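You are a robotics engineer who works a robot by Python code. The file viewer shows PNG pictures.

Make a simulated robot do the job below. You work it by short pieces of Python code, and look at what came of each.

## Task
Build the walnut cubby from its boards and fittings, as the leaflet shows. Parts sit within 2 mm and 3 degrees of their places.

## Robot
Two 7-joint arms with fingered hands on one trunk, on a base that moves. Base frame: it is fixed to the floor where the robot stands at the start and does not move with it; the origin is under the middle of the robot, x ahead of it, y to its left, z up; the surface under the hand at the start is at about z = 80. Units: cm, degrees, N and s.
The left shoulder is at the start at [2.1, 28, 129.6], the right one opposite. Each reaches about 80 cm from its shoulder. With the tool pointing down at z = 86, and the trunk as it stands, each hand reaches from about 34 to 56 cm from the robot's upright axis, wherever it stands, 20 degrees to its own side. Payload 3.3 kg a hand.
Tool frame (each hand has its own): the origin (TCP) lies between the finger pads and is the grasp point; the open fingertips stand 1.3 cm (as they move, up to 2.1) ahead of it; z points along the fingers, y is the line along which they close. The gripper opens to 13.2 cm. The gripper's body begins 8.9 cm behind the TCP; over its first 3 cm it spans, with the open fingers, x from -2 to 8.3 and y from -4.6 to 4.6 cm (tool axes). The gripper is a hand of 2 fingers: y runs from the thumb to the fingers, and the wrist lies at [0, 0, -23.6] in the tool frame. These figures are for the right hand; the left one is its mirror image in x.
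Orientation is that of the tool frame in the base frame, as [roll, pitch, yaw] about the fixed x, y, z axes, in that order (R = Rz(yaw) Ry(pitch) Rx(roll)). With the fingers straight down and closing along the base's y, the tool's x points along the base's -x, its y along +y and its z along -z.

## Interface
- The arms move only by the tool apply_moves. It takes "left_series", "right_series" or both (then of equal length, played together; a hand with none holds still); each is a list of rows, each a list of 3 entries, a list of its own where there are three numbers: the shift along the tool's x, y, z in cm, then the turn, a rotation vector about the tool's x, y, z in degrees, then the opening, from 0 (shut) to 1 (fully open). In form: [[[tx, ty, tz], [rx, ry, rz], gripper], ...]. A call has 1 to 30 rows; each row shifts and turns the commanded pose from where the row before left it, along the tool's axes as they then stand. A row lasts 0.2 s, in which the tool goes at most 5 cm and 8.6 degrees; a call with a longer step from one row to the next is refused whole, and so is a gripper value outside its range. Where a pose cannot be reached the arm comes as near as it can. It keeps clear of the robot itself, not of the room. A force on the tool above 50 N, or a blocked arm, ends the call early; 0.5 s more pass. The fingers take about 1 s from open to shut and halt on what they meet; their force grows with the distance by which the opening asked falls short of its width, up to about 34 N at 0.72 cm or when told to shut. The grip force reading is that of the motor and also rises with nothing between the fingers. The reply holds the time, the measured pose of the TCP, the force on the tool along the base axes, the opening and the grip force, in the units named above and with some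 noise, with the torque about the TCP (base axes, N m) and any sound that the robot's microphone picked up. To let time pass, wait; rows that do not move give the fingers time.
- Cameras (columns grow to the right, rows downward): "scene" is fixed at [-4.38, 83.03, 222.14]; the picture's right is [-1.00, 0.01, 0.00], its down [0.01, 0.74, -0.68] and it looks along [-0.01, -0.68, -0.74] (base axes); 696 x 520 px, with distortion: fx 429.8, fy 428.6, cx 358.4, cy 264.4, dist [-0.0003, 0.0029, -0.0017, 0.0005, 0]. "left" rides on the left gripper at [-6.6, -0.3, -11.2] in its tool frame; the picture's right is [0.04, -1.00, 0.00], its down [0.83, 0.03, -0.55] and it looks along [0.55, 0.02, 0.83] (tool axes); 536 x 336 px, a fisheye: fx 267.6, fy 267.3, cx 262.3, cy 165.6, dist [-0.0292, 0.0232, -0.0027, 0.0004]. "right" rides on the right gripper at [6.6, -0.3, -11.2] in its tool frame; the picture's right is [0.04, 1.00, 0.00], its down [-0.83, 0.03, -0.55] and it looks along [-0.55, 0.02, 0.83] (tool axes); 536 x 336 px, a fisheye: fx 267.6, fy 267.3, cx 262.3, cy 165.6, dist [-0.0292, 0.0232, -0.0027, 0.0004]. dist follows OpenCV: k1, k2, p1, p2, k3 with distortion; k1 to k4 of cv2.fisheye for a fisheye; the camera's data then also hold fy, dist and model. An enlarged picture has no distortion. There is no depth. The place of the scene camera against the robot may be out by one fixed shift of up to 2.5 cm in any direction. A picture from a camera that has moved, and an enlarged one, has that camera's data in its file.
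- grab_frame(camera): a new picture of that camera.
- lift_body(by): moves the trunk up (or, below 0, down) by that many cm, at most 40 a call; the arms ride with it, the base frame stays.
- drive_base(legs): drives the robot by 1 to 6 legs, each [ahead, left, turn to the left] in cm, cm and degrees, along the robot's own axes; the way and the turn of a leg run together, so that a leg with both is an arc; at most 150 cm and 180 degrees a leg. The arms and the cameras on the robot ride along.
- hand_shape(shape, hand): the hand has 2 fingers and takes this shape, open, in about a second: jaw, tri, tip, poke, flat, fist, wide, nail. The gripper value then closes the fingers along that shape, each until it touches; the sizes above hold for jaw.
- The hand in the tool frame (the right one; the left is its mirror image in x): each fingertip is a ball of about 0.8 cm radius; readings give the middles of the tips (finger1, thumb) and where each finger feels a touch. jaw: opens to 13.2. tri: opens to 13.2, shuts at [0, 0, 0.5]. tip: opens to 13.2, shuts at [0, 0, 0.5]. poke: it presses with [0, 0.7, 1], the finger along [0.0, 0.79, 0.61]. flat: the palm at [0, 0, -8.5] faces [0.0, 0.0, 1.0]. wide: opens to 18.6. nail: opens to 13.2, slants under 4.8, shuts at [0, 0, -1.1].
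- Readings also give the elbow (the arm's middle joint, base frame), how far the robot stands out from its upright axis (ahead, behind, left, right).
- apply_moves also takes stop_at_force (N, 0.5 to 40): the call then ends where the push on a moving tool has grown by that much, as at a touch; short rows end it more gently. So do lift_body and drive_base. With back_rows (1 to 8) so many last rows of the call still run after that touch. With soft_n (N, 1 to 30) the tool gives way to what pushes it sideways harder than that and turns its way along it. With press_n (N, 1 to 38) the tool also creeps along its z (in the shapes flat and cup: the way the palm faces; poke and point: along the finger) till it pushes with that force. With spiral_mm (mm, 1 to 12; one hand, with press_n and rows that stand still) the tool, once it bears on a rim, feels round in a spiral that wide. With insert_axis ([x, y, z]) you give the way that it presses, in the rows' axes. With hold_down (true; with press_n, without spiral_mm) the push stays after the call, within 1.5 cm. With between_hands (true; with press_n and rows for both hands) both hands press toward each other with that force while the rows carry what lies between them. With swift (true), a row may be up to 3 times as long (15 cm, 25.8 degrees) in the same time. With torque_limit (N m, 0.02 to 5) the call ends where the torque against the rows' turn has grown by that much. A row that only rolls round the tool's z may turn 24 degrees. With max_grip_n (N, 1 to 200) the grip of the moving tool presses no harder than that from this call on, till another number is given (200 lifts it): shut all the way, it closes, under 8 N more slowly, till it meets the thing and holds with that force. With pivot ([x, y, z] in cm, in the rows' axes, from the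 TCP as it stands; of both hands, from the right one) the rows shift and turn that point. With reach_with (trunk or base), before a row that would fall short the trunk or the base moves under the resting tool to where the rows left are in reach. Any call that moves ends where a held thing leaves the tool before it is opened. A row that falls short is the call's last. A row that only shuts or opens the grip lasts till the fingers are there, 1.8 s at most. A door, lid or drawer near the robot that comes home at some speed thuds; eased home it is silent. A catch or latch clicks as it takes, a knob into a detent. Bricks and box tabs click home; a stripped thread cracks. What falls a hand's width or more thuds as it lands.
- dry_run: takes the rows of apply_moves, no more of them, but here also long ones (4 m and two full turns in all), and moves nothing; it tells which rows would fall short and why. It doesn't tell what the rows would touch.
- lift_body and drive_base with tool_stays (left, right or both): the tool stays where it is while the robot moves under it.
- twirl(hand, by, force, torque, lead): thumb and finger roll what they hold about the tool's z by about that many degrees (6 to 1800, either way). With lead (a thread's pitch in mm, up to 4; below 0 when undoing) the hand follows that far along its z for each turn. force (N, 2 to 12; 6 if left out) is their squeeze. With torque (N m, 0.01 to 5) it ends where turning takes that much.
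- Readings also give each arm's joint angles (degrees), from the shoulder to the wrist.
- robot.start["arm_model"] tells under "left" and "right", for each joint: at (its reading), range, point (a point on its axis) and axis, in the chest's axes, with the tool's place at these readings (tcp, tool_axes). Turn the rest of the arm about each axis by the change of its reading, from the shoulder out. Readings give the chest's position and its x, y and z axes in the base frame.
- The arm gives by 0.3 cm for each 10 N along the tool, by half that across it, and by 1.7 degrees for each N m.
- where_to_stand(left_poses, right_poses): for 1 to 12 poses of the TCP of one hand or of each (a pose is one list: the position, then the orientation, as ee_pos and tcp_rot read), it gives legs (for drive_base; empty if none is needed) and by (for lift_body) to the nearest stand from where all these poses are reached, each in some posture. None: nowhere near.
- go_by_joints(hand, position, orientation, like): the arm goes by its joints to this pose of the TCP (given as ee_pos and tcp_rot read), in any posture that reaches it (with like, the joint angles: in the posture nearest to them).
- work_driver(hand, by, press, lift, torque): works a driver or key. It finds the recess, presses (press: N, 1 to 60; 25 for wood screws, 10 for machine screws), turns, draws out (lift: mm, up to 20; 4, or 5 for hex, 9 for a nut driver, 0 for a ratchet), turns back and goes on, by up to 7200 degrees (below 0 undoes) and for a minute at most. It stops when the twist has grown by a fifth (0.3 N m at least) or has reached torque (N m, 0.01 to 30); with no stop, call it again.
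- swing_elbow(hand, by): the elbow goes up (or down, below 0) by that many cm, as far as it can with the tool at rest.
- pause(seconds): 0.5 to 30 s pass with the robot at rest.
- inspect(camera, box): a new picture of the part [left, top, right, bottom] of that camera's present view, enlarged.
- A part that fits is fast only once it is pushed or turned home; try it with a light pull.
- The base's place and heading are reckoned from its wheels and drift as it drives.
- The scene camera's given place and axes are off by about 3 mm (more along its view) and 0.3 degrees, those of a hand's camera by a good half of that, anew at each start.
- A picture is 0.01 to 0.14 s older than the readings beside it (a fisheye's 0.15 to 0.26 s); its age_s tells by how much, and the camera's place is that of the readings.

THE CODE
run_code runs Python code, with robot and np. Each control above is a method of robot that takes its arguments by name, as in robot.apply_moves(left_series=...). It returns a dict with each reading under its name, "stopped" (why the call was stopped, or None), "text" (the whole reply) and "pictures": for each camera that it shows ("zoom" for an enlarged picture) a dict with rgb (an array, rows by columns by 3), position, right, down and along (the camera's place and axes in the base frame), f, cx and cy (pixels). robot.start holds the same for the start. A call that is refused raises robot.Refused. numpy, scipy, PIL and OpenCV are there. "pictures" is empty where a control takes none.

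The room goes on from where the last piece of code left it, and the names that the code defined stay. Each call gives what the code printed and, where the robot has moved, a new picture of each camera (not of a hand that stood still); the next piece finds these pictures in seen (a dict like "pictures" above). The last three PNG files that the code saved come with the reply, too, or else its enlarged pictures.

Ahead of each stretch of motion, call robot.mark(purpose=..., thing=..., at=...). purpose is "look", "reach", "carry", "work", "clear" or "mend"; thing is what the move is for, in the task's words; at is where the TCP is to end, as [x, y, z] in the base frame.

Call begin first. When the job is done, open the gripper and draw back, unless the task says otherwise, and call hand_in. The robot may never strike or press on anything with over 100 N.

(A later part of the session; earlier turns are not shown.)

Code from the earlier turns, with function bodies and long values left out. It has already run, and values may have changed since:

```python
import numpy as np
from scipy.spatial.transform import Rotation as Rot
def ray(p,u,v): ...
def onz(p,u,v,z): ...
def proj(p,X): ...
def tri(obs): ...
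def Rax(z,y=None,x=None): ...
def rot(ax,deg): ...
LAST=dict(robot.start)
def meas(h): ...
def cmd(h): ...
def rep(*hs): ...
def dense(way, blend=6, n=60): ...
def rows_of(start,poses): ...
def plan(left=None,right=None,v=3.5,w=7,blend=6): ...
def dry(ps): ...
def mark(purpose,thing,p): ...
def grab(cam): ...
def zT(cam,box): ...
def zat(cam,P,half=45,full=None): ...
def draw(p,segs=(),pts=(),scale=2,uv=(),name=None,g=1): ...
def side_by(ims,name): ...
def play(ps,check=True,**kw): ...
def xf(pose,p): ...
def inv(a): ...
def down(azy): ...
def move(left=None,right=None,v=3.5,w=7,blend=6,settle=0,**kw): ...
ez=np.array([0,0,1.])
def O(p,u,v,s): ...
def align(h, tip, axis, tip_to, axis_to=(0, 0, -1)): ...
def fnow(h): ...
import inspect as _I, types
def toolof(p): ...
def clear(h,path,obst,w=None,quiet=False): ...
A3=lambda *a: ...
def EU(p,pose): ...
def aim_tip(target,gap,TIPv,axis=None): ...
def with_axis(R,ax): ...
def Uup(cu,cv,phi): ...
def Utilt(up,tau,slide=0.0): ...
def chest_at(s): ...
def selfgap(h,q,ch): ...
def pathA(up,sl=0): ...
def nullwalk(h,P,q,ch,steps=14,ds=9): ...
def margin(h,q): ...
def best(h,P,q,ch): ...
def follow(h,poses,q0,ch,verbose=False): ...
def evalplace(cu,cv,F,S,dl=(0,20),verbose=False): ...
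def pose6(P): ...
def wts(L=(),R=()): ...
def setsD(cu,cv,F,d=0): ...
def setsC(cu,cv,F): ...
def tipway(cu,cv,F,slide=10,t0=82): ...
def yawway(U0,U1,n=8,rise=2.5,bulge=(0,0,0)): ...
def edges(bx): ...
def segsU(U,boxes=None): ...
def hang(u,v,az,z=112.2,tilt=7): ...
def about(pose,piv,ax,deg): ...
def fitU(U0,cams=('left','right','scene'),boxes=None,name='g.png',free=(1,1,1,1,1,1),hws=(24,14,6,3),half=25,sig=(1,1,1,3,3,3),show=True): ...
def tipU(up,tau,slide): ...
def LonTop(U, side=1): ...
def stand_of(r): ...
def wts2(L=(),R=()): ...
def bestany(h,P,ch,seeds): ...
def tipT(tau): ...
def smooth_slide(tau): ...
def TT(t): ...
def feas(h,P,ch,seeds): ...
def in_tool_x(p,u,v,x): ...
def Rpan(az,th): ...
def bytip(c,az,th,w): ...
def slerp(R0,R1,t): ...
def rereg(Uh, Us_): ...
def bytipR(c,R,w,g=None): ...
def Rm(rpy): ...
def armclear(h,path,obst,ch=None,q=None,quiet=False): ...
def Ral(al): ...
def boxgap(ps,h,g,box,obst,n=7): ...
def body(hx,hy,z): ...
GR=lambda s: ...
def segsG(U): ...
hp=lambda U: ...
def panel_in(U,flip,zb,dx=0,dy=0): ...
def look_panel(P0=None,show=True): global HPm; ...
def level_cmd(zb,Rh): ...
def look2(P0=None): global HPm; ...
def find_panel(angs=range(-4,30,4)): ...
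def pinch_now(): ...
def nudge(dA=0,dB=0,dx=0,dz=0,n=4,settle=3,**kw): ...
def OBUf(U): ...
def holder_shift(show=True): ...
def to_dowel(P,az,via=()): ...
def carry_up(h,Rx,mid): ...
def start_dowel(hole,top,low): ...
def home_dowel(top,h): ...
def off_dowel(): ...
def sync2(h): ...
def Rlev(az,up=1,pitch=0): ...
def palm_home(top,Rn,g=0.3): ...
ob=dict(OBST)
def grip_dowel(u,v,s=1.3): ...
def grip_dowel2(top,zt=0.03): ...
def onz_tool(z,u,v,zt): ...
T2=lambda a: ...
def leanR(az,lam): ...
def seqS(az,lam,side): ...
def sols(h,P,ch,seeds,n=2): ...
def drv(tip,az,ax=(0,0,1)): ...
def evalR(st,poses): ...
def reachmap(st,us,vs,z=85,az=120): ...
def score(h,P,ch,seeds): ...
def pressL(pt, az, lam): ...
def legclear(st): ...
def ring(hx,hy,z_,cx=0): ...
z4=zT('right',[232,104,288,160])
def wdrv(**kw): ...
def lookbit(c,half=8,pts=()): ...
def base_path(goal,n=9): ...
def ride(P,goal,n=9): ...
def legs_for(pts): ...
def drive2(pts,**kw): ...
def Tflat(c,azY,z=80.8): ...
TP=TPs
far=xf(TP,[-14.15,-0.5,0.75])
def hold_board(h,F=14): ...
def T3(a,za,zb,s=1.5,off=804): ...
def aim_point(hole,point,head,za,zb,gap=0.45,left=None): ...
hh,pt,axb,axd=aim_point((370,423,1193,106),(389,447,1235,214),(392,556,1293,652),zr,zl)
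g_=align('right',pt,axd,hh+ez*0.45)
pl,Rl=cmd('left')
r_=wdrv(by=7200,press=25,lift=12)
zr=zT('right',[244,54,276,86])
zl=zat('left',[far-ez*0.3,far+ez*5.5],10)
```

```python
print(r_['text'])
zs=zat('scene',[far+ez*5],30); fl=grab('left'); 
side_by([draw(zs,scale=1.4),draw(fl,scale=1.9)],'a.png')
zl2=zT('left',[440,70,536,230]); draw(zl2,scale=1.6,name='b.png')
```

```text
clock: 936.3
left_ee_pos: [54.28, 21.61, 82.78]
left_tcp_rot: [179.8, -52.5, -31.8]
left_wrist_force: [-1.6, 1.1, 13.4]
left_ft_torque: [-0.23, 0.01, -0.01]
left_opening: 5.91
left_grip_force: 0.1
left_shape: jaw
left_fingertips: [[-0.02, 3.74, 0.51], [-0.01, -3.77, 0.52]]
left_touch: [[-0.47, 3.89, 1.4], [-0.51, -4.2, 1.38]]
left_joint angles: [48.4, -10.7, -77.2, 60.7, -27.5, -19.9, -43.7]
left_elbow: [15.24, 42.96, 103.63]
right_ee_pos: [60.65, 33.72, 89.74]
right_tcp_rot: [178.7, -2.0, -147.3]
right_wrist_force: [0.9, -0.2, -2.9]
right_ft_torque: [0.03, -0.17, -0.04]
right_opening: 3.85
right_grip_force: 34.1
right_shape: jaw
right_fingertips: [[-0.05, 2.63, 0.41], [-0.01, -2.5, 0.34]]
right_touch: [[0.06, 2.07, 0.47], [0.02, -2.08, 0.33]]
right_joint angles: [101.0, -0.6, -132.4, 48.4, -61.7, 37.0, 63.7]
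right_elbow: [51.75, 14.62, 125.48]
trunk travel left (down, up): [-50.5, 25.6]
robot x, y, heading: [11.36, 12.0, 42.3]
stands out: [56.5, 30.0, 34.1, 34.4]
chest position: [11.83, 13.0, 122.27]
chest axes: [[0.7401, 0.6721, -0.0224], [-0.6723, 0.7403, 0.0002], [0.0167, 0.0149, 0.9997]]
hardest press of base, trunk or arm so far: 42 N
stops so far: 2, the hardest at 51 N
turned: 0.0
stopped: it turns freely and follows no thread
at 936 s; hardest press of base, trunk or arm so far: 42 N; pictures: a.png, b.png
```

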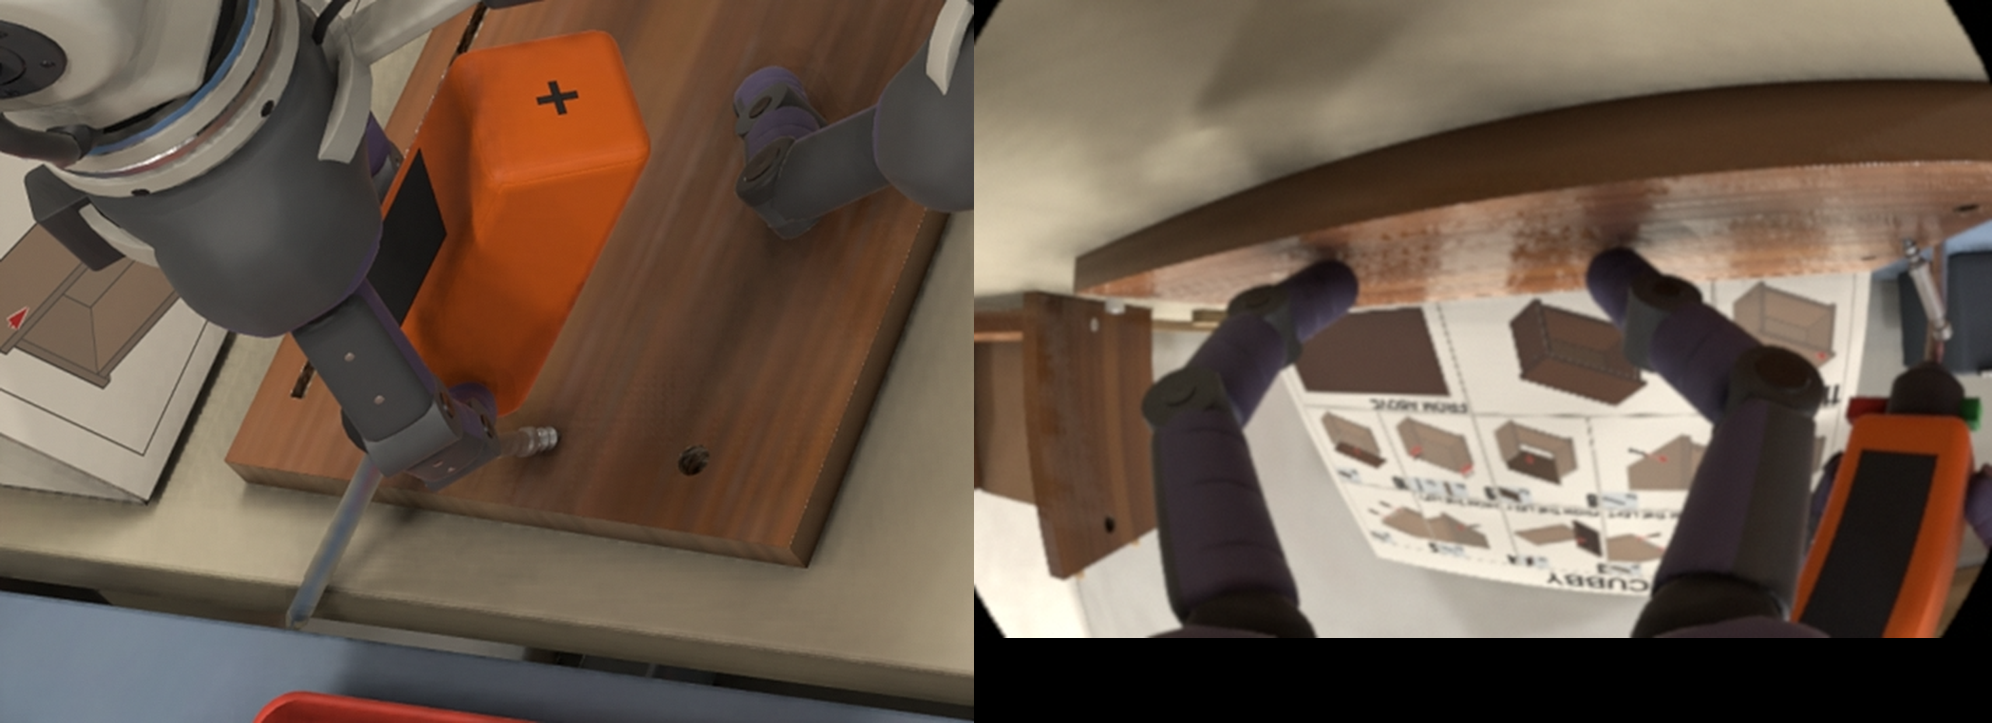

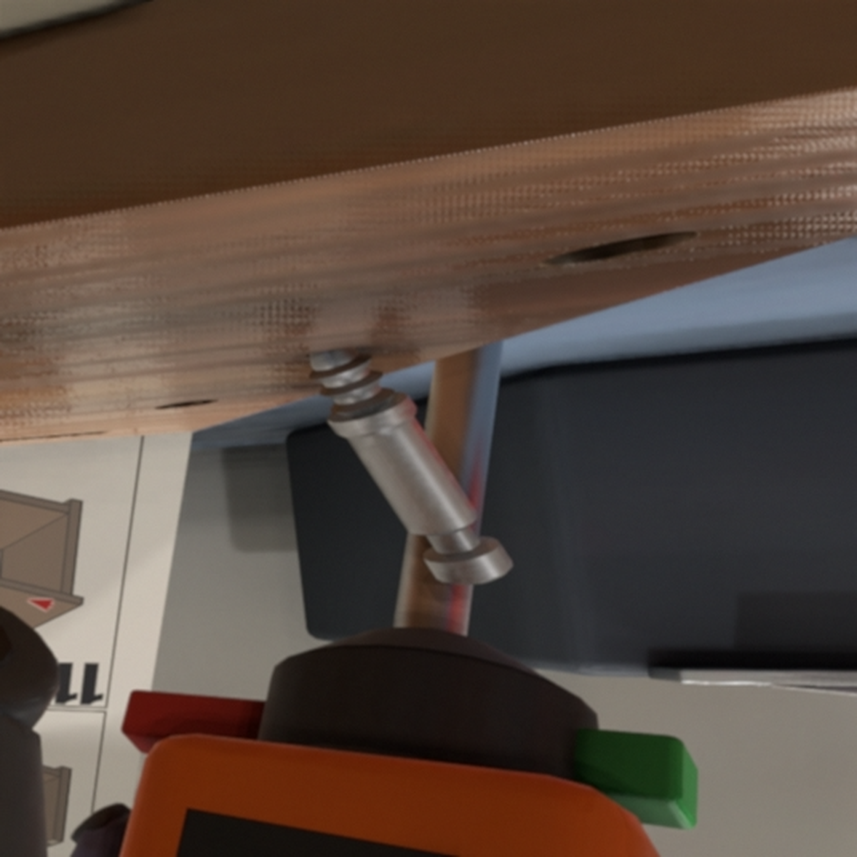

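```python
zs1=zat('scene',[far+[2.5,2.5,0]],16); zl1=zat('left',[far-ez*0.3,far+ez*5.5],16)
side_by([draw(zs1,scale=1.5,g=0.75),draw(zl1,scale=1.5,g=0.8)],'a.png')
fr=grab('right'); t=toolof(fr); print(t)
draw(fr,scale=2.5,name='b.png')
```

```text
(array([55.66, 40.7 , 89.78]), array([[-0.77, -0.64, -0.04],
       [-0.64,  0.77, -0.  ],
       [ 0.04,  0.02, -1.  ]]))
at 936 s; hardest press of base, trunk or arm so far: 42 N; pictures: a.png, b.png
```

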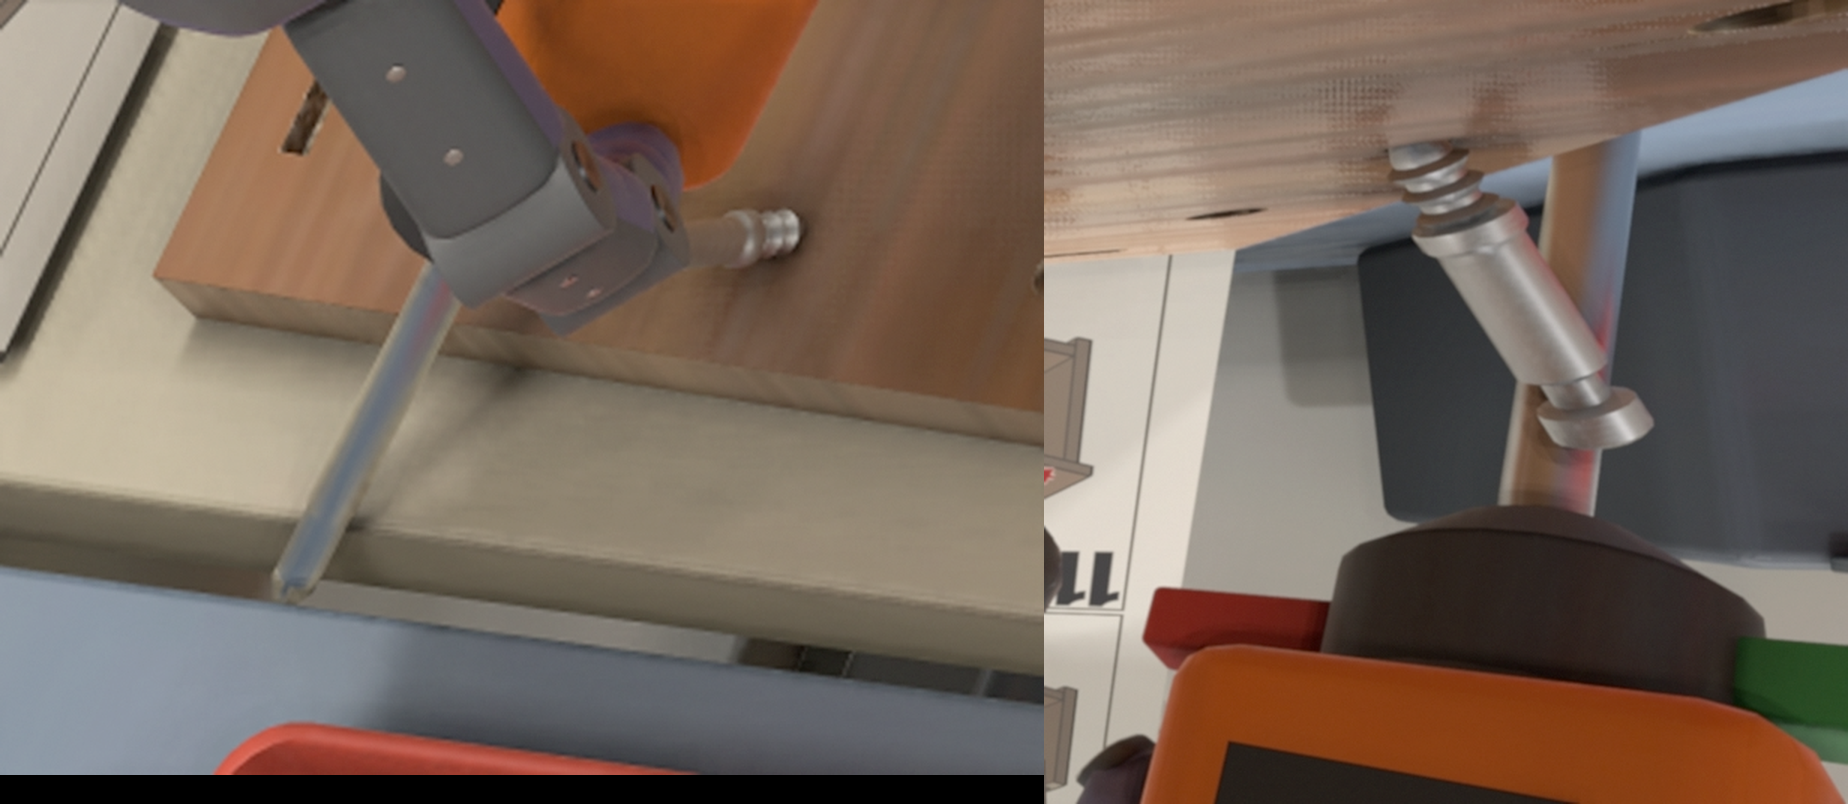

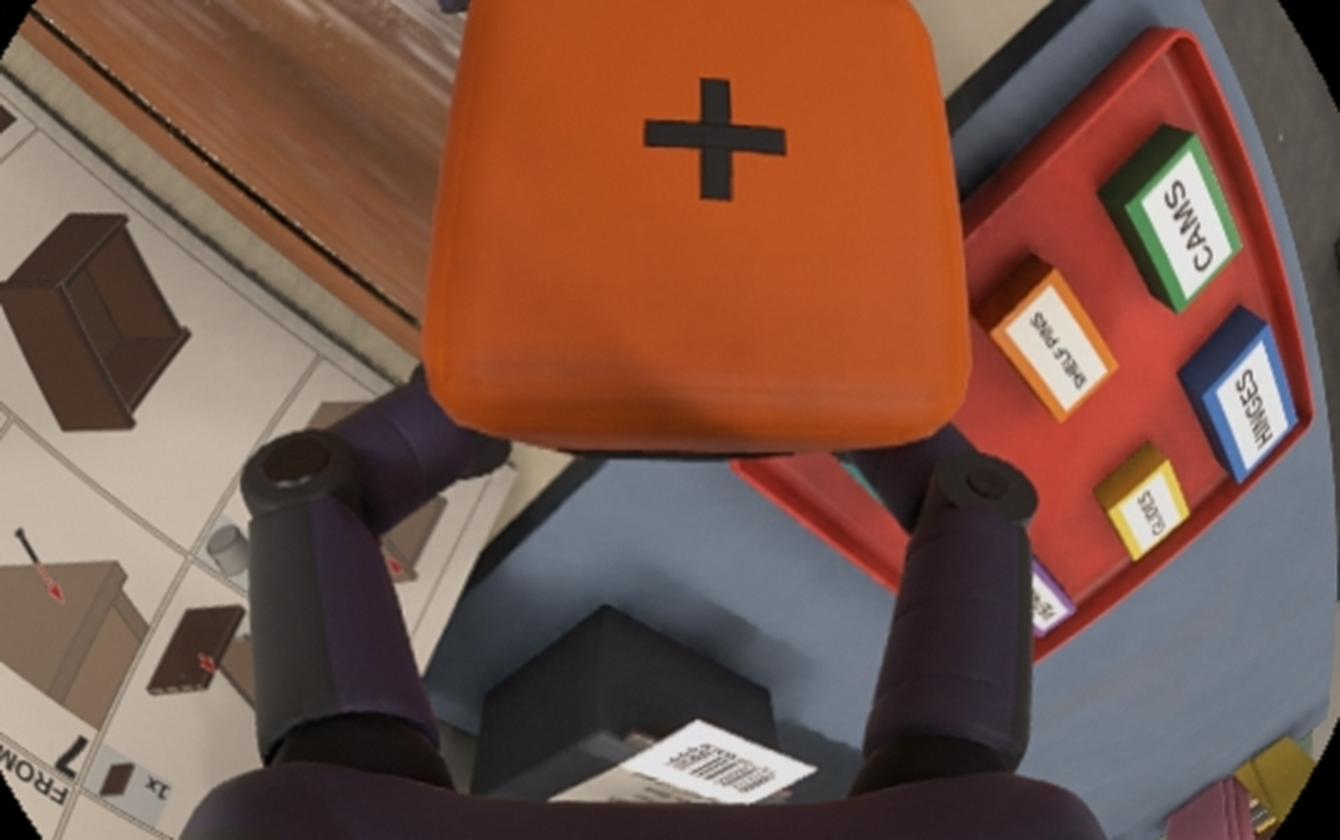

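```python
TT_=lambda a:tri([O(zs1,a[0],a[1],1.5),O(zl1,a[2]-1044,a[3],1.5)])
ft,e=TT_((786,231,1420,153)); co,e2=TT_((742,239,1470,226)); print(ft,e,co,e2)
def plane_of(p,a,b,s=1.5,off=0):
    o,d1=ray(p,(a[0]-off)/s,a[1]/s); _,d2=ray(p,(b[0]-off)/s,b[1]/s); n=np.cross(d1,d2); return o,n/np.linalg.norm(n)
def line2(P1,P2):
    d=np.cross(P1[1],P2[1]); d/=np.linalg.norm(d); A=np.array([P1[1],P2[1],d]); X=np.linalg.solve(A,[P1[1]@P1[0],P2[1]@P2[0],d@far]); return X,d*np.sign(d[2])
X,db=line2(plane_of(zs1,(786,231),(690,247)),plane_of(zl1,(1420,153),(1597,420),off=1044)); print('bolt',X,db,np.degrees(np.arccos(db[2])),'az',np.degrees(np.arctan2(db[1],db[0])))
head=X+db*3.55; print('head',head)
Xd,dd=line2(plane_of(zs1,(440,285),(290,592)),plane_of(zl1,(1548,505),(1595,145),off=1044)); print('driver',Xd,dd,'in tool',t[1].T@dd, 'dist head-shaft',np.linalg.norm(np.cross(head-Xd,dd)), 'along',(head-Xd)@dd)
pl_,e=tri([O(fr,715,139,2.5),O(zs,558,97,1.4)]); print('plus',pl_,e,xf(inv(t),pl_))
o,d_=ray(zs1,290/1.5,594/1.5); s_=np.linalg.lstsq(np.c_[d_,-dd],Xd-o,rcond=None)[0]; tipw=Xd+dd*s_[1]; print('tip',tipw,xf(inv(t),tipw),np.linalg.norm(tipw-pl_),'head from tip',(head-tipw)@dd)
```

```text
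[55.36 40.65 81.63] [0.063, 0.063] [55.55 41.04 82.4 ] [0.048, 0.048]
bolt [54.77 40.49 81.82] [0.36 0.47 0.81] 36.356658451582206 az 52.25707538214734
head [56.06 42.15 84.68]
driver [58.41 42.97 84.39] [-0.45 -0.37  0.81] in tool [ 0.61  0.03 -0.79] dist head-shaft 1.9282412468203998 along 1.607484765536232
plus [51.37 37.16 96.73] [0.005, 0.005] [ 5.81  0.17 -6.76]
tip [61.32 45.32 79.19] [-7.67 -0.31 10.32] 21.754666609563433 head from tip 8.001877337632983
at 936 s; hardest press of base, trunk or arm so far: 42 N; pictures: none, as the robot has not moved
```

```python
BOLT=(ft,(head-X)/np.linalg.norm(head-X))
tipT=xf(inv(t),tipw); dirT=-(t[1].T@dd); h2=xf(TP,[14.15,3.5,0.75]); print(h2)
def Rdrv(az,dirT):   # tool orientation with the held driver vertical
    R=down(az); a=R@dirT; c=np.cross(a,-ez); return Rot.from_rotvec(c/np.linalg.norm(c)*np.arctan2(np.linalg.norm(c),-a[2])).as_matrix()@R
Rt=Rdrv(112,dirT); p,R=cmd('right'); mark('mend','driver',h2+ez*3-Rt@tipT)
Rm_=slerp(R,Rt,0.55)
way=[(p+ez*4,R),(p+ez*8+[0.5,-1.5,0],R),(A3(59.5,25,87.5)-Rm_@tipT,Rm_),(h2+ez*4.5-Rt@tipT,Rt),(h2+ez*2.5-Rt@tipT,Rt)]
ps=plan(right=way,v=2.5,w=5,blend=2); ps['right']+=[ps['right'][-1]]*3
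ob2={k:v for k,v in ob.items() if k!='driver'}
pl,Rl=meas('left'); ob2['Lhand']=((pl,Rl),([-2.5,-6,-30],[2.5,6,1.4]))
clear('right',[(x[0],x[1],0.3) for x in ps['right']],ob2); armclear('right',ps['right'][::2],ob2)
Dp=(tipT,Rax(dirT,y=[0,1,0])); boxgap(ps,'right',Dp,([-2.1,-2.1,-21.8],[2.1,2.1,-8]),{k:ob2[k] for k in('Lhand','leaflet','B','top')})
print(np.round([xf(x[:2],tipT) for x in ps['right']],1).tolist()); dry(ps)
```

```text
[58.62 12.15 81.55]
right {}
right arm {}
held {'Lhand': (4.9, 0), 'top': (3.7, 0)}
[[61.3, 45.3, 80.0], [61.3, 45.3, 81.7], [61.5, 44.9, 84.1], [61.7, 43.9, 86.3], [61.6, 41.5, 87.1], [61.3, 38.7, 87.1], [61.0, 35.9, 87.1], [60.6, 33.0, 87.2], [60.2, 30.2, 87.3], [59.8, 27.4, 87.4], [59.5, 24.5, 87.4], [59.3, 21.7, 87.0], [59.1, 18.8, 86.7], [58.9, 16.0, 86.4], [58.7, 13.2, 86.1], [58.6, 12.2, 84.9], [58.6, 12.1, 84.0], [58.6, 12.1, 84.0], [58.6, 12.1, 84.0], [58.6, 12.1, 84.0]]
dry(20): right hand would fall short: row 15 (row 15: joint 3, 5 at its end (1 is at the shoulder); short by 2.1 cm and 4.0 degrees; another posture of the arm reaches the last pose; with reach_with the robot looks for a place from which the rows are in reach)
right fingertips at the last pose, as now bent (base frame): [[59.6, 7.3, 96.7], [61.0, 2.4, 96.6]]
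at 936 s; hardest press of base, trunk or arm so far: 42 N; pictures: scene
```

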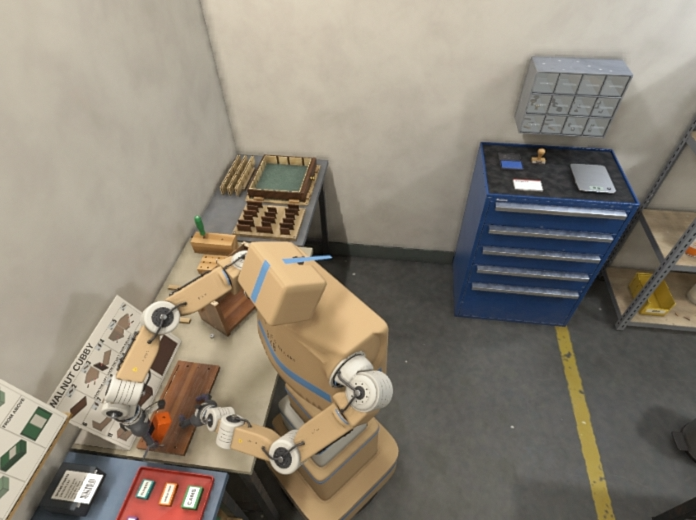

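```python
for az,fr_ in [(112,0.6),(130,0.7),(150,0.8),(150,1.0),(170,1.0),(130,1.0)]:
    Rt=slerp(down(az),Rdrv(az,dirT),fr_); Rm_=slerp(R,Rt,0.45); dv=Rt@dirT
    way=[(p+ez*4,R),(p+ez*8+[0.5,-1.5,0],R),(A3(60.5,25,87.5)-Rm_@tipT,Rm_),(h2+ez*4.0-Rt@tipT,Rt),(h2+ez*2.2-Rt@tipT,Rt)]
    ps=plan(right=way,v=2.5,w=5,blend=2)
    print(az,fr_,dv.round(2)); clear('right',[(x[0],x[1],0.3) for x in ps['right']],ob2); boxgap(ps,'right',Dp,([-2.1,-2.1,-21.8],[2.1,2.1,-8]),{k:ob2[k] for k in('Lhand','leaflet','B','top')})
    print('   ',robot.dry_run(right_series=rows_of(cmd('right'),ps['right'][:30]))['text'].split('\n')[0][:200])
```

```text
112 0.6 [ 0.25  0.09 -0.97]
right {}
held {'Lhand': (4.9, 0), 'top': (3.6, 0)}
    every row is in reach
130 0.7 [ 0.16  0.12 -0.98]
right {}
held {'Lhand': (4.9, 0), 'top': (3.7, 0)}
    every row is in reach
150 0.8 [ 0.07  0.11 -0.99]
right {}
held {'Lhand': (4.9, 0), 'top': (3.7, 0)}
    every row is in reach
150 1.0 [-0.  0. -1.]
right {}
held {'Lhand': (4.9, 0), 'top': (3.7, 0)}
    right hand would fall short: row 15, 16 (row 15: joint 3, 5 at its end (1 is at the shoulder); short by 0.7 cm and 2.0 degrees; another posture of the arm reaches the last pose; with reach_with the ro
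170 1.0 [-0.  0. -1.]
right {}
held {'Lhand': (4.9, 0), 'top': (3.7, 0)}
    right hand would fall short: row 17 (row 17: joint 3, 5 at its end (1 is at the shoulder); short by 1.5 cm and 5.0 degrees; the last pose is in reach with the trunk moved by 5.0 cm; with reach_with th
130 1.0 [ 0.  0. -1.]
right {}
held {'Lhand': (4.9, 0), 'top': (3.7, 0)}
    right hand would fall short: row 15 (row 15: joint 3, 5 at its end (1 is at the shoulder); short by 2.3 cm and 5.0 degrees; another posture of the arm reaches the last pose; with reach_with the robot
at 936 s; hardest press of base, trunk or arm so far: 42 N; pictures: scene
```

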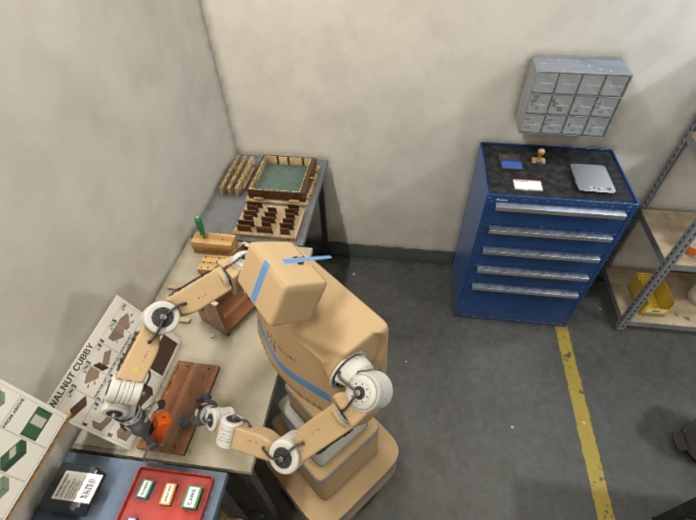

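```python
Rt=slerp(down(130),Rdrv(130,dirT),0.7); Rm_=slerp(R,Rt,0.45)
way=[(p+ez*4,R),(p+ez*8+[0.5,-1.5,0],R),(A3(60.5,25,87.5)-Rm_@tipT,Rm_),(h2+ez*4.5-Rt@tipT,Rt),(h2+ez*2.8-Rt@tipT,Rt)]
ps=plan(right=way,v=2.5,w=5,blend=2); ps['right']+=[ps['right'][-1]]*3
play(ps); rep('right'); rep('left')
zs=zat('scene',[h2+ez*3],14); zl=zat('left',[h2,h2+ez*7],18); zb=zat('left',[far-ez*0.3,far+ez*5.5],16)
side_by([draw(zs,scale=1.3,pts=[h2]),draw(zl,scale=1.3,pts=[h2]),draw(zb,scale=0.7)],'a.png')
```

```text
>> hardest press of base, trunk or arm so far: 42 N
R p [56.89 10.66 97.08] z [-0.357, -0.276, -0.892] y [-0.639, 0.769, 0.019] | lag [ 0.06 -0.08  0.08] [-0.3  0.3  0. ] | F [ 0.5 -0.4 -3.5] M [ 0.   -0.03  0.02] open 3.83 grip 33.7 q [ 124   42 -140   96  -78   43   49]
t 941.3 stand [  9.29  13.35  49.1  122.25] stopped None
L p [50.78 27.92 82.77] z [0.717, -0.338, -0.61] y [-0.425, -0.905, 0.002] | lag [ 0.02 -0.01  0.52] [-0.3 -0.3 -0.2] | F [-2.2  0.7 13.7] M [-0.22  0.01 -0.08] open 5.91 grip 0.2 q [ 48 -11 -77  60 -28 -19 -44]
t 941.3 stand [  9.29  13.35  49.1  122.25] stopped None
at 941 s; hardest press of base, trunk or arm so far: 42 N; pictures: scene, right, a.png
```

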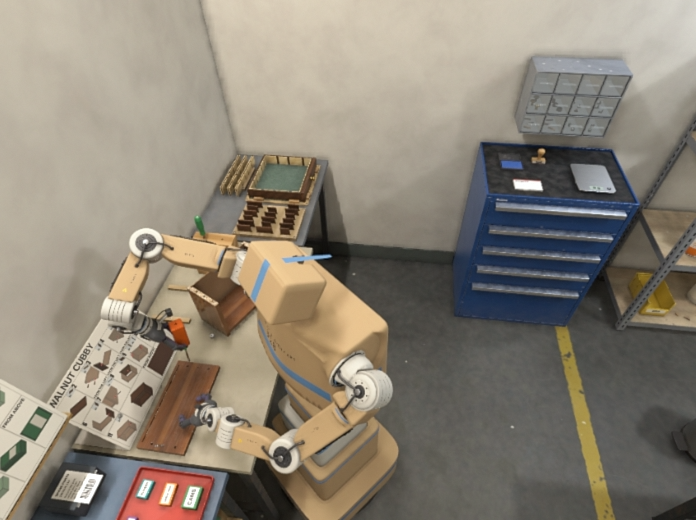

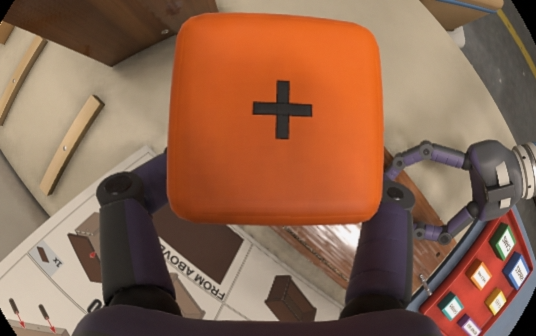

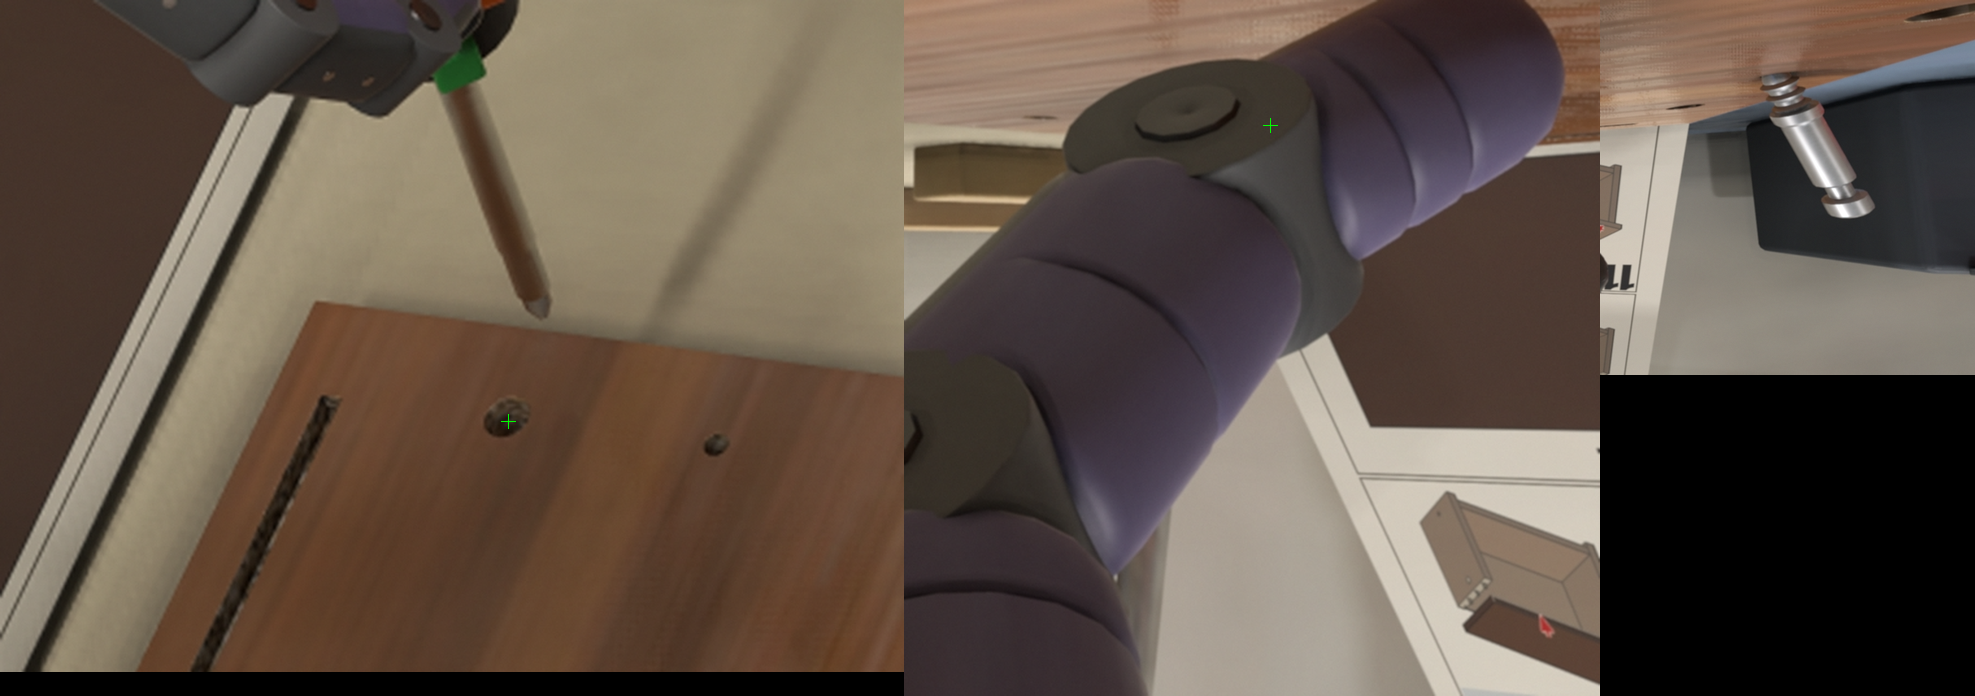

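```python
fr=grab('right'); t=toolof(fr); piv=A3(0.03,0,0.42)
def driver_in_tool(plus_px,tip_obs=None,fr=None):
    t=toolof(fr); o,d=ray(fr,*plus_px); o=xf(inv(t),o); d=t[1].T@d
    r=np.linalg.norm((PLUS0-piv)[[0,2]]); oo=(o-piv)[[0,2]]; d2=d[[0,2]]; a=d2@d2; b=2*oo@d2; c=oo@oo-r*r; s_=(-b-np.sqrt(b*b-4*a*c))/(2*a); pl=o+d*s_
    ang=np.arctan2((pl-piv)[0],-(pl-piv)[2])-np.arctan2((PLUS0-piv)[0],-(PLUS0-piv)[2]); Rr=rot([0,1,0],-np.degrees(ang))
    return pl,np.degrees(ang),piv+Rr@(TIP0-piv),Rr@DIR0
PLUS0=A3(5.81,0.17,-6.76); TIP0=tipT.copy(); DIR0=dirT.copy()
pl,ang,tip1,dir1=driver_in_tool((282.5,109.5),fr=fr); print(pl,ang,tip1,dir1,xf(t,tip1))
o,d=ray(zs,543/1.3,319/1.3); o=xf(inv(t),o); d=t[1].T@d
for yy in(-0.1,-0.31,-0.5): X=o+d*(yy-o[1])/d[1]; print(yy,X,np.linalg.norm((X-piv)[[0,2]]),np.linalg.norm((TIP0-piv)[[0,2]]))
print(d, onz(zs,506/1.3,417/1.3,81.55), proj(zs,xf(t,tip1))*1.3)
```

```text
[ 5.02  0.12 -7.33] -6.079136455844339 [-6.58 -0.31 11.07] [-0.52 -0.03  0.85] [57.5  11.2  84.11]
-0.1 [-6.64 -0.1  10.96] 12.470465121859545 12.536057297274967
-0.31 [-6.78 -0.31 11.2 ] 12.747334823594125 12.536057297274967
-0.5 [-6.91 -0.5  11.41] 12.997841537008364 12.536057297274967
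[-0.4  -0.6   0.69] [58.71 12.07 81.55] [[546.65 309.75]]
at 941 s; hardest press of base, trunk or arm so far: 42 N; pictures: none, as the robot has not moved
```

```python
tip1=A3(-6.675,-0.17,11.03); h2s=onz(zs,506/1.3,417/1.3,81.55); p,R=cmd('right'); dv=t[1]@dir1; print(dv)
d_=(h2s-dv*0.45)-xf(t,tip1)
move(right=[(p+d_*[0.8,0.8,0.4],R),(p+d_,R)],v=0.9,blend=0.5,settle=3); rep('right')
zs=zat('scene',[h2+ez*1],8); t=toolof(grab('right')); draw(zs,scale=1.3,pts=[h2s,xf(t,tip1)],name='a.png'); print(xf(t,tip1)-h2s)
```

```text
[ 0.07  0.05 -1.  ]
Traceback (most recent call last):
  File "code45", line 3, in move
    ps=plan(left,right,v,w,blend)
  File "code21", line 70, in plan
    ps={h:timed(x,v,w,blend=blend) for h,x in ws.items()};N=max(len(x) for x in ps.values())
          ~~~~~^^^^^^^^^^^^^^^^^^^
  File "code21", line 48, in timed
    d,lerp=dense(way,blend)
           ~~~~~^^^^^^^^^^^
  File "code21", line 37, in dense
    W=list(zip(P,Rs,gs));L=[max(np.linalg.norm(P[i+1]-P[i]),ang(Rs[i],Rs[i+1])*0.55,1e-6) for i in range(len(W)-1)]
                                                            ~~~^^^^^^^^^^^^^^^
TypeError: 'numpy.float64' object is not callable
at 941 s; hardest press of base, trunk or arm so far: 42 N; pictures: none, as the robot has not moved
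```

```python
def ang(A,B): return float(np.degrees(np.linalg.norm(Rot.from_matrix(A.T@B).as_rotvec())))
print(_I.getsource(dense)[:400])
import types
FUNCS={k:v for k,v in globals().items() if isinstance(v,types.FunctionType)}
def fixfuncs():
    for k,v in FUNCS.items():
        if not callable(globals().get(k)): globals()[k]=v; print('restored',k)
print(sorted(FUNCS))
move(right=[(p+d_*[0.8,0.8,0.4],R),(p+d_,R)],v=0.9,blend=0.5,settle=3); rep('right')
zs=zat('scene',[h2+ez*1],8); t=toolof(grab('right')); draw(zs,scale=1.3,pts=[h2s,xf(t,tip1)],name='a.png'); print(xf(t,tip1)-h2s)
```

```text
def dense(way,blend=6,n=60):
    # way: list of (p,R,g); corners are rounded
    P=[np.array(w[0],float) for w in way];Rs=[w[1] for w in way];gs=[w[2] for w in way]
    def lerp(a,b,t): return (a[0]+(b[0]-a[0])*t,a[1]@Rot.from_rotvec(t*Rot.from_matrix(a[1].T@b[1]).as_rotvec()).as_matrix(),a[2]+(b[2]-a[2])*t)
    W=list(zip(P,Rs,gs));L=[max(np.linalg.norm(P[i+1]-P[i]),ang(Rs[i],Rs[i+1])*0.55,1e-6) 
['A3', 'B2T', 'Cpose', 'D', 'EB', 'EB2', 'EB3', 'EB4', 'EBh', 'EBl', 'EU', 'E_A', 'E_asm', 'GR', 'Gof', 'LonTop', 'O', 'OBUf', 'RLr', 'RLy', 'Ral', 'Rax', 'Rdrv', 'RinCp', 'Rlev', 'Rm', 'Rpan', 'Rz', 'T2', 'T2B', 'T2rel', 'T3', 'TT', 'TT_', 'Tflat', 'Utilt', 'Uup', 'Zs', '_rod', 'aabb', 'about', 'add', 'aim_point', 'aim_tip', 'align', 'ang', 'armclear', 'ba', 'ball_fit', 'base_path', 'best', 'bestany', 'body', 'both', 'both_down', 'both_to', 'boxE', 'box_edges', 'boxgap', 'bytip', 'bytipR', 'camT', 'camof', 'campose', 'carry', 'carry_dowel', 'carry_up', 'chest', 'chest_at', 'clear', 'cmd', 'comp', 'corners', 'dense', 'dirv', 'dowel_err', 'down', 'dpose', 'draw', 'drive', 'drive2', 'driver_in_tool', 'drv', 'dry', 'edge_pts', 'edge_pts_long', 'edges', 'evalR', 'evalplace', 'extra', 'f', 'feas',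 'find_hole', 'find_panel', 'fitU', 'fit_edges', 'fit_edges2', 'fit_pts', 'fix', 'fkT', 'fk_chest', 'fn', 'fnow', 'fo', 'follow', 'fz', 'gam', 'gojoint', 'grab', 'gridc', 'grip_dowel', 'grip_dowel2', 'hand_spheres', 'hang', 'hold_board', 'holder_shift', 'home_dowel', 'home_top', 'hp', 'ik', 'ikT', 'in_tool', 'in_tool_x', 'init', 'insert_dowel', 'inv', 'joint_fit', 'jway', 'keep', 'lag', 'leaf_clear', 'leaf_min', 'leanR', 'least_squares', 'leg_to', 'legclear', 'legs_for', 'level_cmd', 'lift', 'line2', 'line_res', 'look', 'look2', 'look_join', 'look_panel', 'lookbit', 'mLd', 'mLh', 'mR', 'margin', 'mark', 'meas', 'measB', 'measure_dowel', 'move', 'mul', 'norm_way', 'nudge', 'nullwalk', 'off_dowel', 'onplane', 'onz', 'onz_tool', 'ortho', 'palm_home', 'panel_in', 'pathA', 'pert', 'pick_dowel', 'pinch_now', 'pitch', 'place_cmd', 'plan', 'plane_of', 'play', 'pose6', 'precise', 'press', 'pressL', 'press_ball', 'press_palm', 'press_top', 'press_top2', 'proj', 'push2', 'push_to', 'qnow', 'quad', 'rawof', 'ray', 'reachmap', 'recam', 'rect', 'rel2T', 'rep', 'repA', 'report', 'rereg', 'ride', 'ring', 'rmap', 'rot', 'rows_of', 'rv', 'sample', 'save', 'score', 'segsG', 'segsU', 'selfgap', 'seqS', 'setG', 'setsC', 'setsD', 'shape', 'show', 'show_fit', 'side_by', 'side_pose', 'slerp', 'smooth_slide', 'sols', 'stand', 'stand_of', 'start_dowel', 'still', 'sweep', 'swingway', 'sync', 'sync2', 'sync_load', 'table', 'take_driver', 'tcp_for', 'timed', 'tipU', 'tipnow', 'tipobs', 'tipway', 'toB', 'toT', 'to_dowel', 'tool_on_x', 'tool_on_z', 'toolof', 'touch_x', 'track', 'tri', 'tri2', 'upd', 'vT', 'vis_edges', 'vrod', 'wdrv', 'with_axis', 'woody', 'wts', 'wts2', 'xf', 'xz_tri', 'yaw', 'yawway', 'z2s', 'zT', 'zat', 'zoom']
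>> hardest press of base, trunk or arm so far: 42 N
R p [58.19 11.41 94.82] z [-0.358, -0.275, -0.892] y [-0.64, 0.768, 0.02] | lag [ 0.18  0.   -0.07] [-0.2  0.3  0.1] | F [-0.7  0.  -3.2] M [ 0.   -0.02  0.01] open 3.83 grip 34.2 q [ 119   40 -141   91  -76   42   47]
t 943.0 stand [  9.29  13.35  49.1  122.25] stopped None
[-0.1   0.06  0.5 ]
at 943 s; hardest press of base, trunk or arm so far: 42 N; pictures: scene, right, a.png
```

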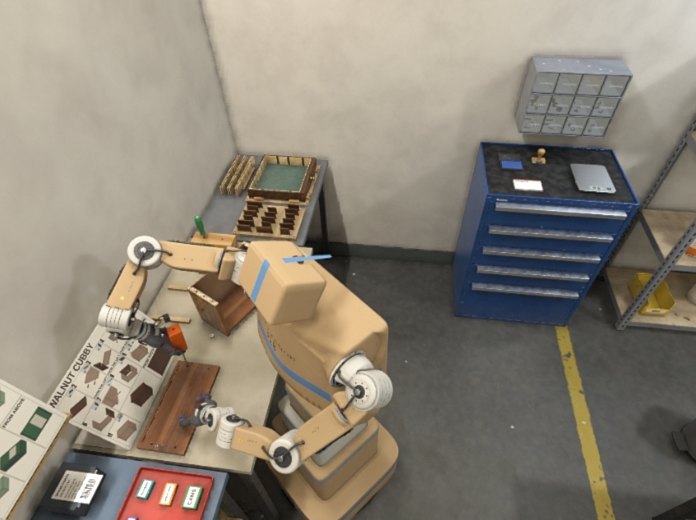

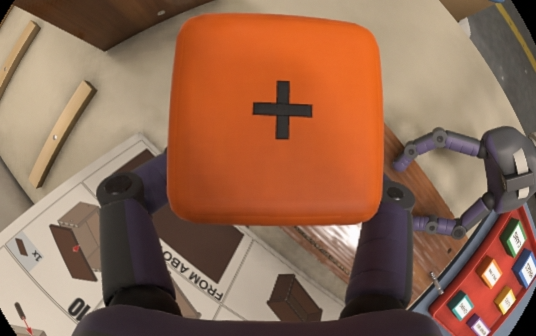

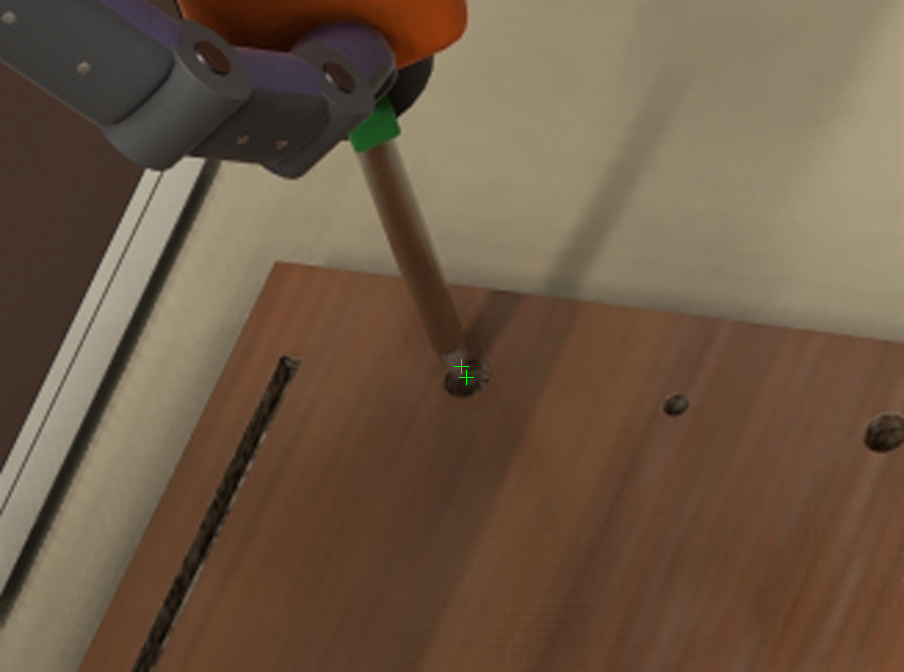

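```python
p,R=cmd('right'); r=move(right=[(p+[0.05,-0.03,0]+dv*1.4,R)],v=0.35,stop_at_force=3); t=toolof(grab('right')); print('tip',xf(t,tip1)-h2s,fnow('right'))
depth=-(xf(t,tip1)-h2s)[2]
if depth>0.7:
    p,R=cmd('right'); Rv=down(130); pw=p+R@piv; tw=p+R@tip1; Lr=np.linalg.norm(pw-tw); way=[]
    for k in np.linspace(0,1,7)[1:]:
        Rk=slerp(R,Rv,k); dk=(pw-tw)/Lr*(1-k)+(ez+Rv[:,1]*0.017)*k; dk/=np.linalg.norm(dk); way.append((tw+dk*Lr-Rk@piv,Rk,0.0))
    r=move(right=way,v=1.5,w=4,blend=0.3,settle=2,max_grip_n=12); rep('right')
zs=zat('scene',[h2+ez*8],30); draw(zs,scale=1.3,name='a.png'); fr=grab('right'); print(LAST.get('right_touch'))
```

```text
>> hardest press of base, trunk or arm so far: 42 N
>> stopped in row 7 (right hand): the force on the tool changed by as much as was asked; the commanded pose now lies on the row's line, as far along as the tool got
tip [-0.02  0.09 -0.83] [-0.57  0.54 -1.  ]
>> hardest press of base, trunk or arm so far: 42 N
R p [58.7  12.4  93.83] z [-0.002, 0.003, -1.0] y [-0.645, 0.764, 0.003] | lag [-0.21  0.1   0.12] [0.2 0.1 0.2] | F [-1.3 -0.8 -1.2] M [-0.04  0.12  0.  ] open 3.74 grip 12.4 q [ 126   59 -131  123  -72    8   68]
t 947.4 stand [  9.29  13.35  49.1  122.35] stopped None
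[[-0.02, 2.12, 0.54], [-0.02, -2.13, 0.33]]
at 947 s; hardest press of base, trunk or arm so far: 42 N; pictures: scene, right, a.png
```

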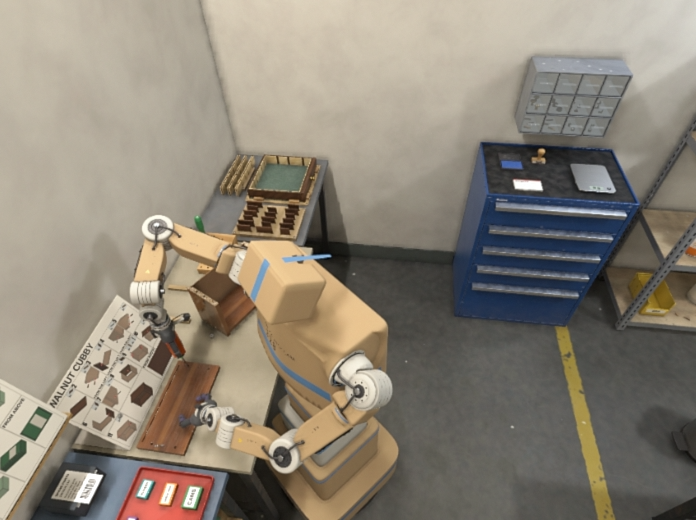

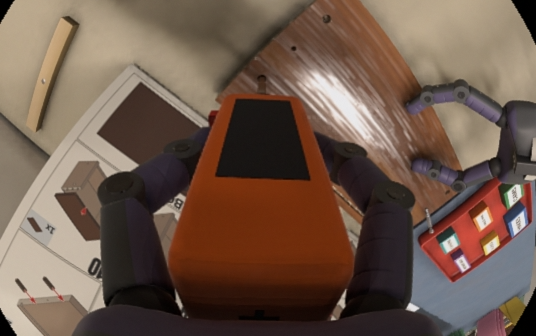

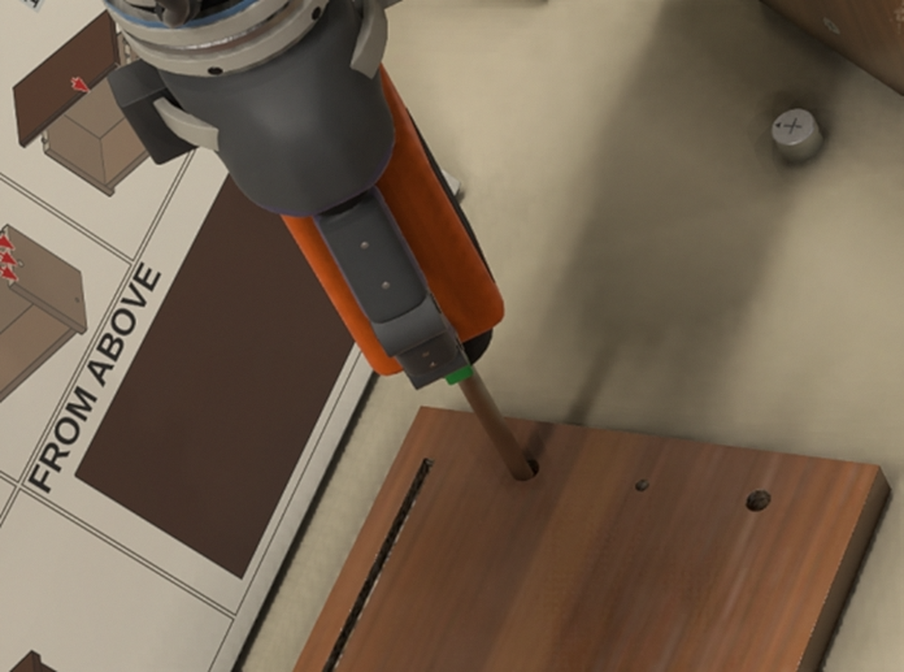

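```python
zr=zT('right',[246,62,278,94]); t=toolof(zr); zt=zT('right',[150,220,380,336])
side_by([draw(zr,scale=1.3,pts=[xf(t,[0,0,t[0][2]-81.55])]),draw(zt,scale=1.3,segs=[(xf(t,[x_,-2,-8.75]),xf(t,[x_,2,-8.75])) for x_ in(0,2.05)]+[(xf(t,[-1,0,-8.75]),xf(t,[2,0,-8.75]))])],'a.png'); print(t[0])
```

```text
[58.7  12.14 93.81]
at 947 s; hardest press of base, trunk or arm so far: 42 N; pictures: a.png
```

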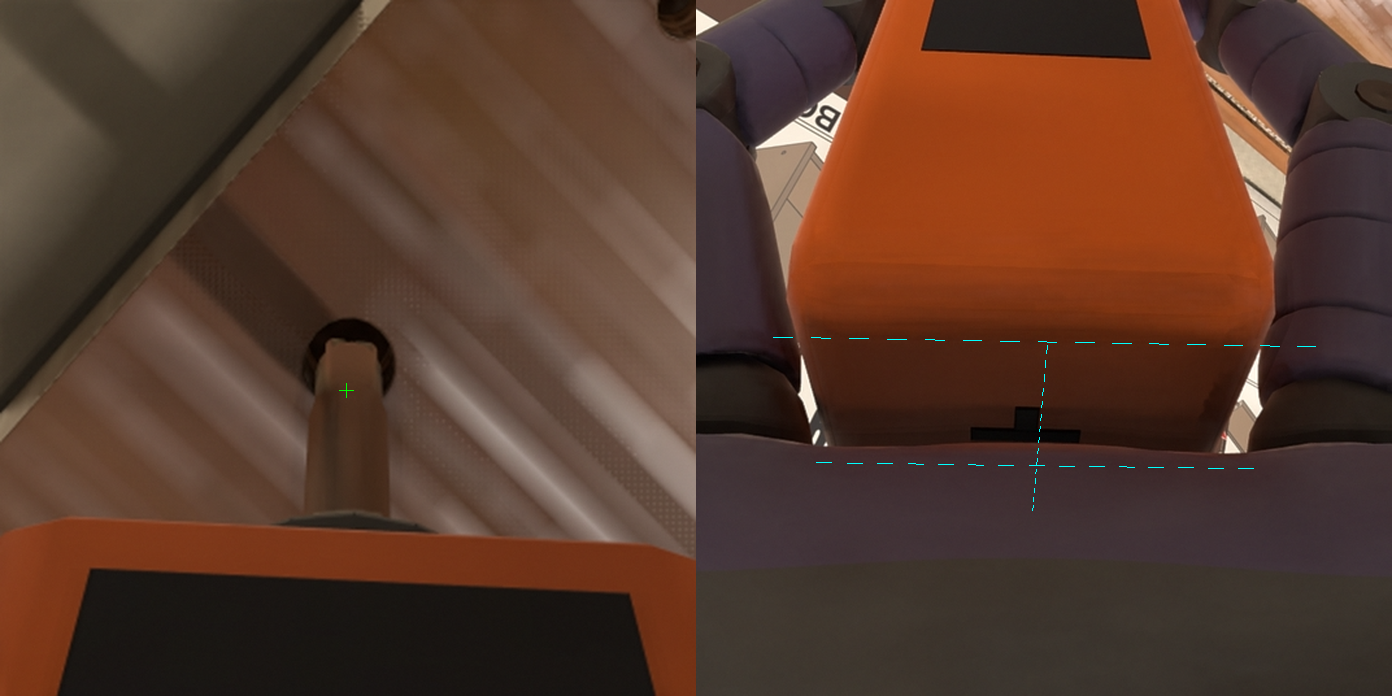

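```python
w0=np.linalg.norm(onz(z4,439/1.5,468/1.5,102.6)-onz(z4,641/1.5,468/1.5,102.6)); print('cross width',w0)
def plus_in_tool(zt,a,b,s=1.3,off=696):
    t=toolof(zt); o,d1=ray(zt,(a[0]-off)/s,a[1]/s); _,d2=ray(zt,(b[0]-off)/s,b[1]/s); D_=w0/np.linalg.norm(d1-d2); return xf(inv(t),o+(d1+d2)/2*D_)
print(plus_in_tool(zt,(971,434),(1080,436)))
```

```text
cross width 1.0000811357547108
[ 0.22 -0.11 -8.59]
at 947 s; hardest press of base, trunk or arm so far: 42 N; pictures: none, as the robot has not moved
```

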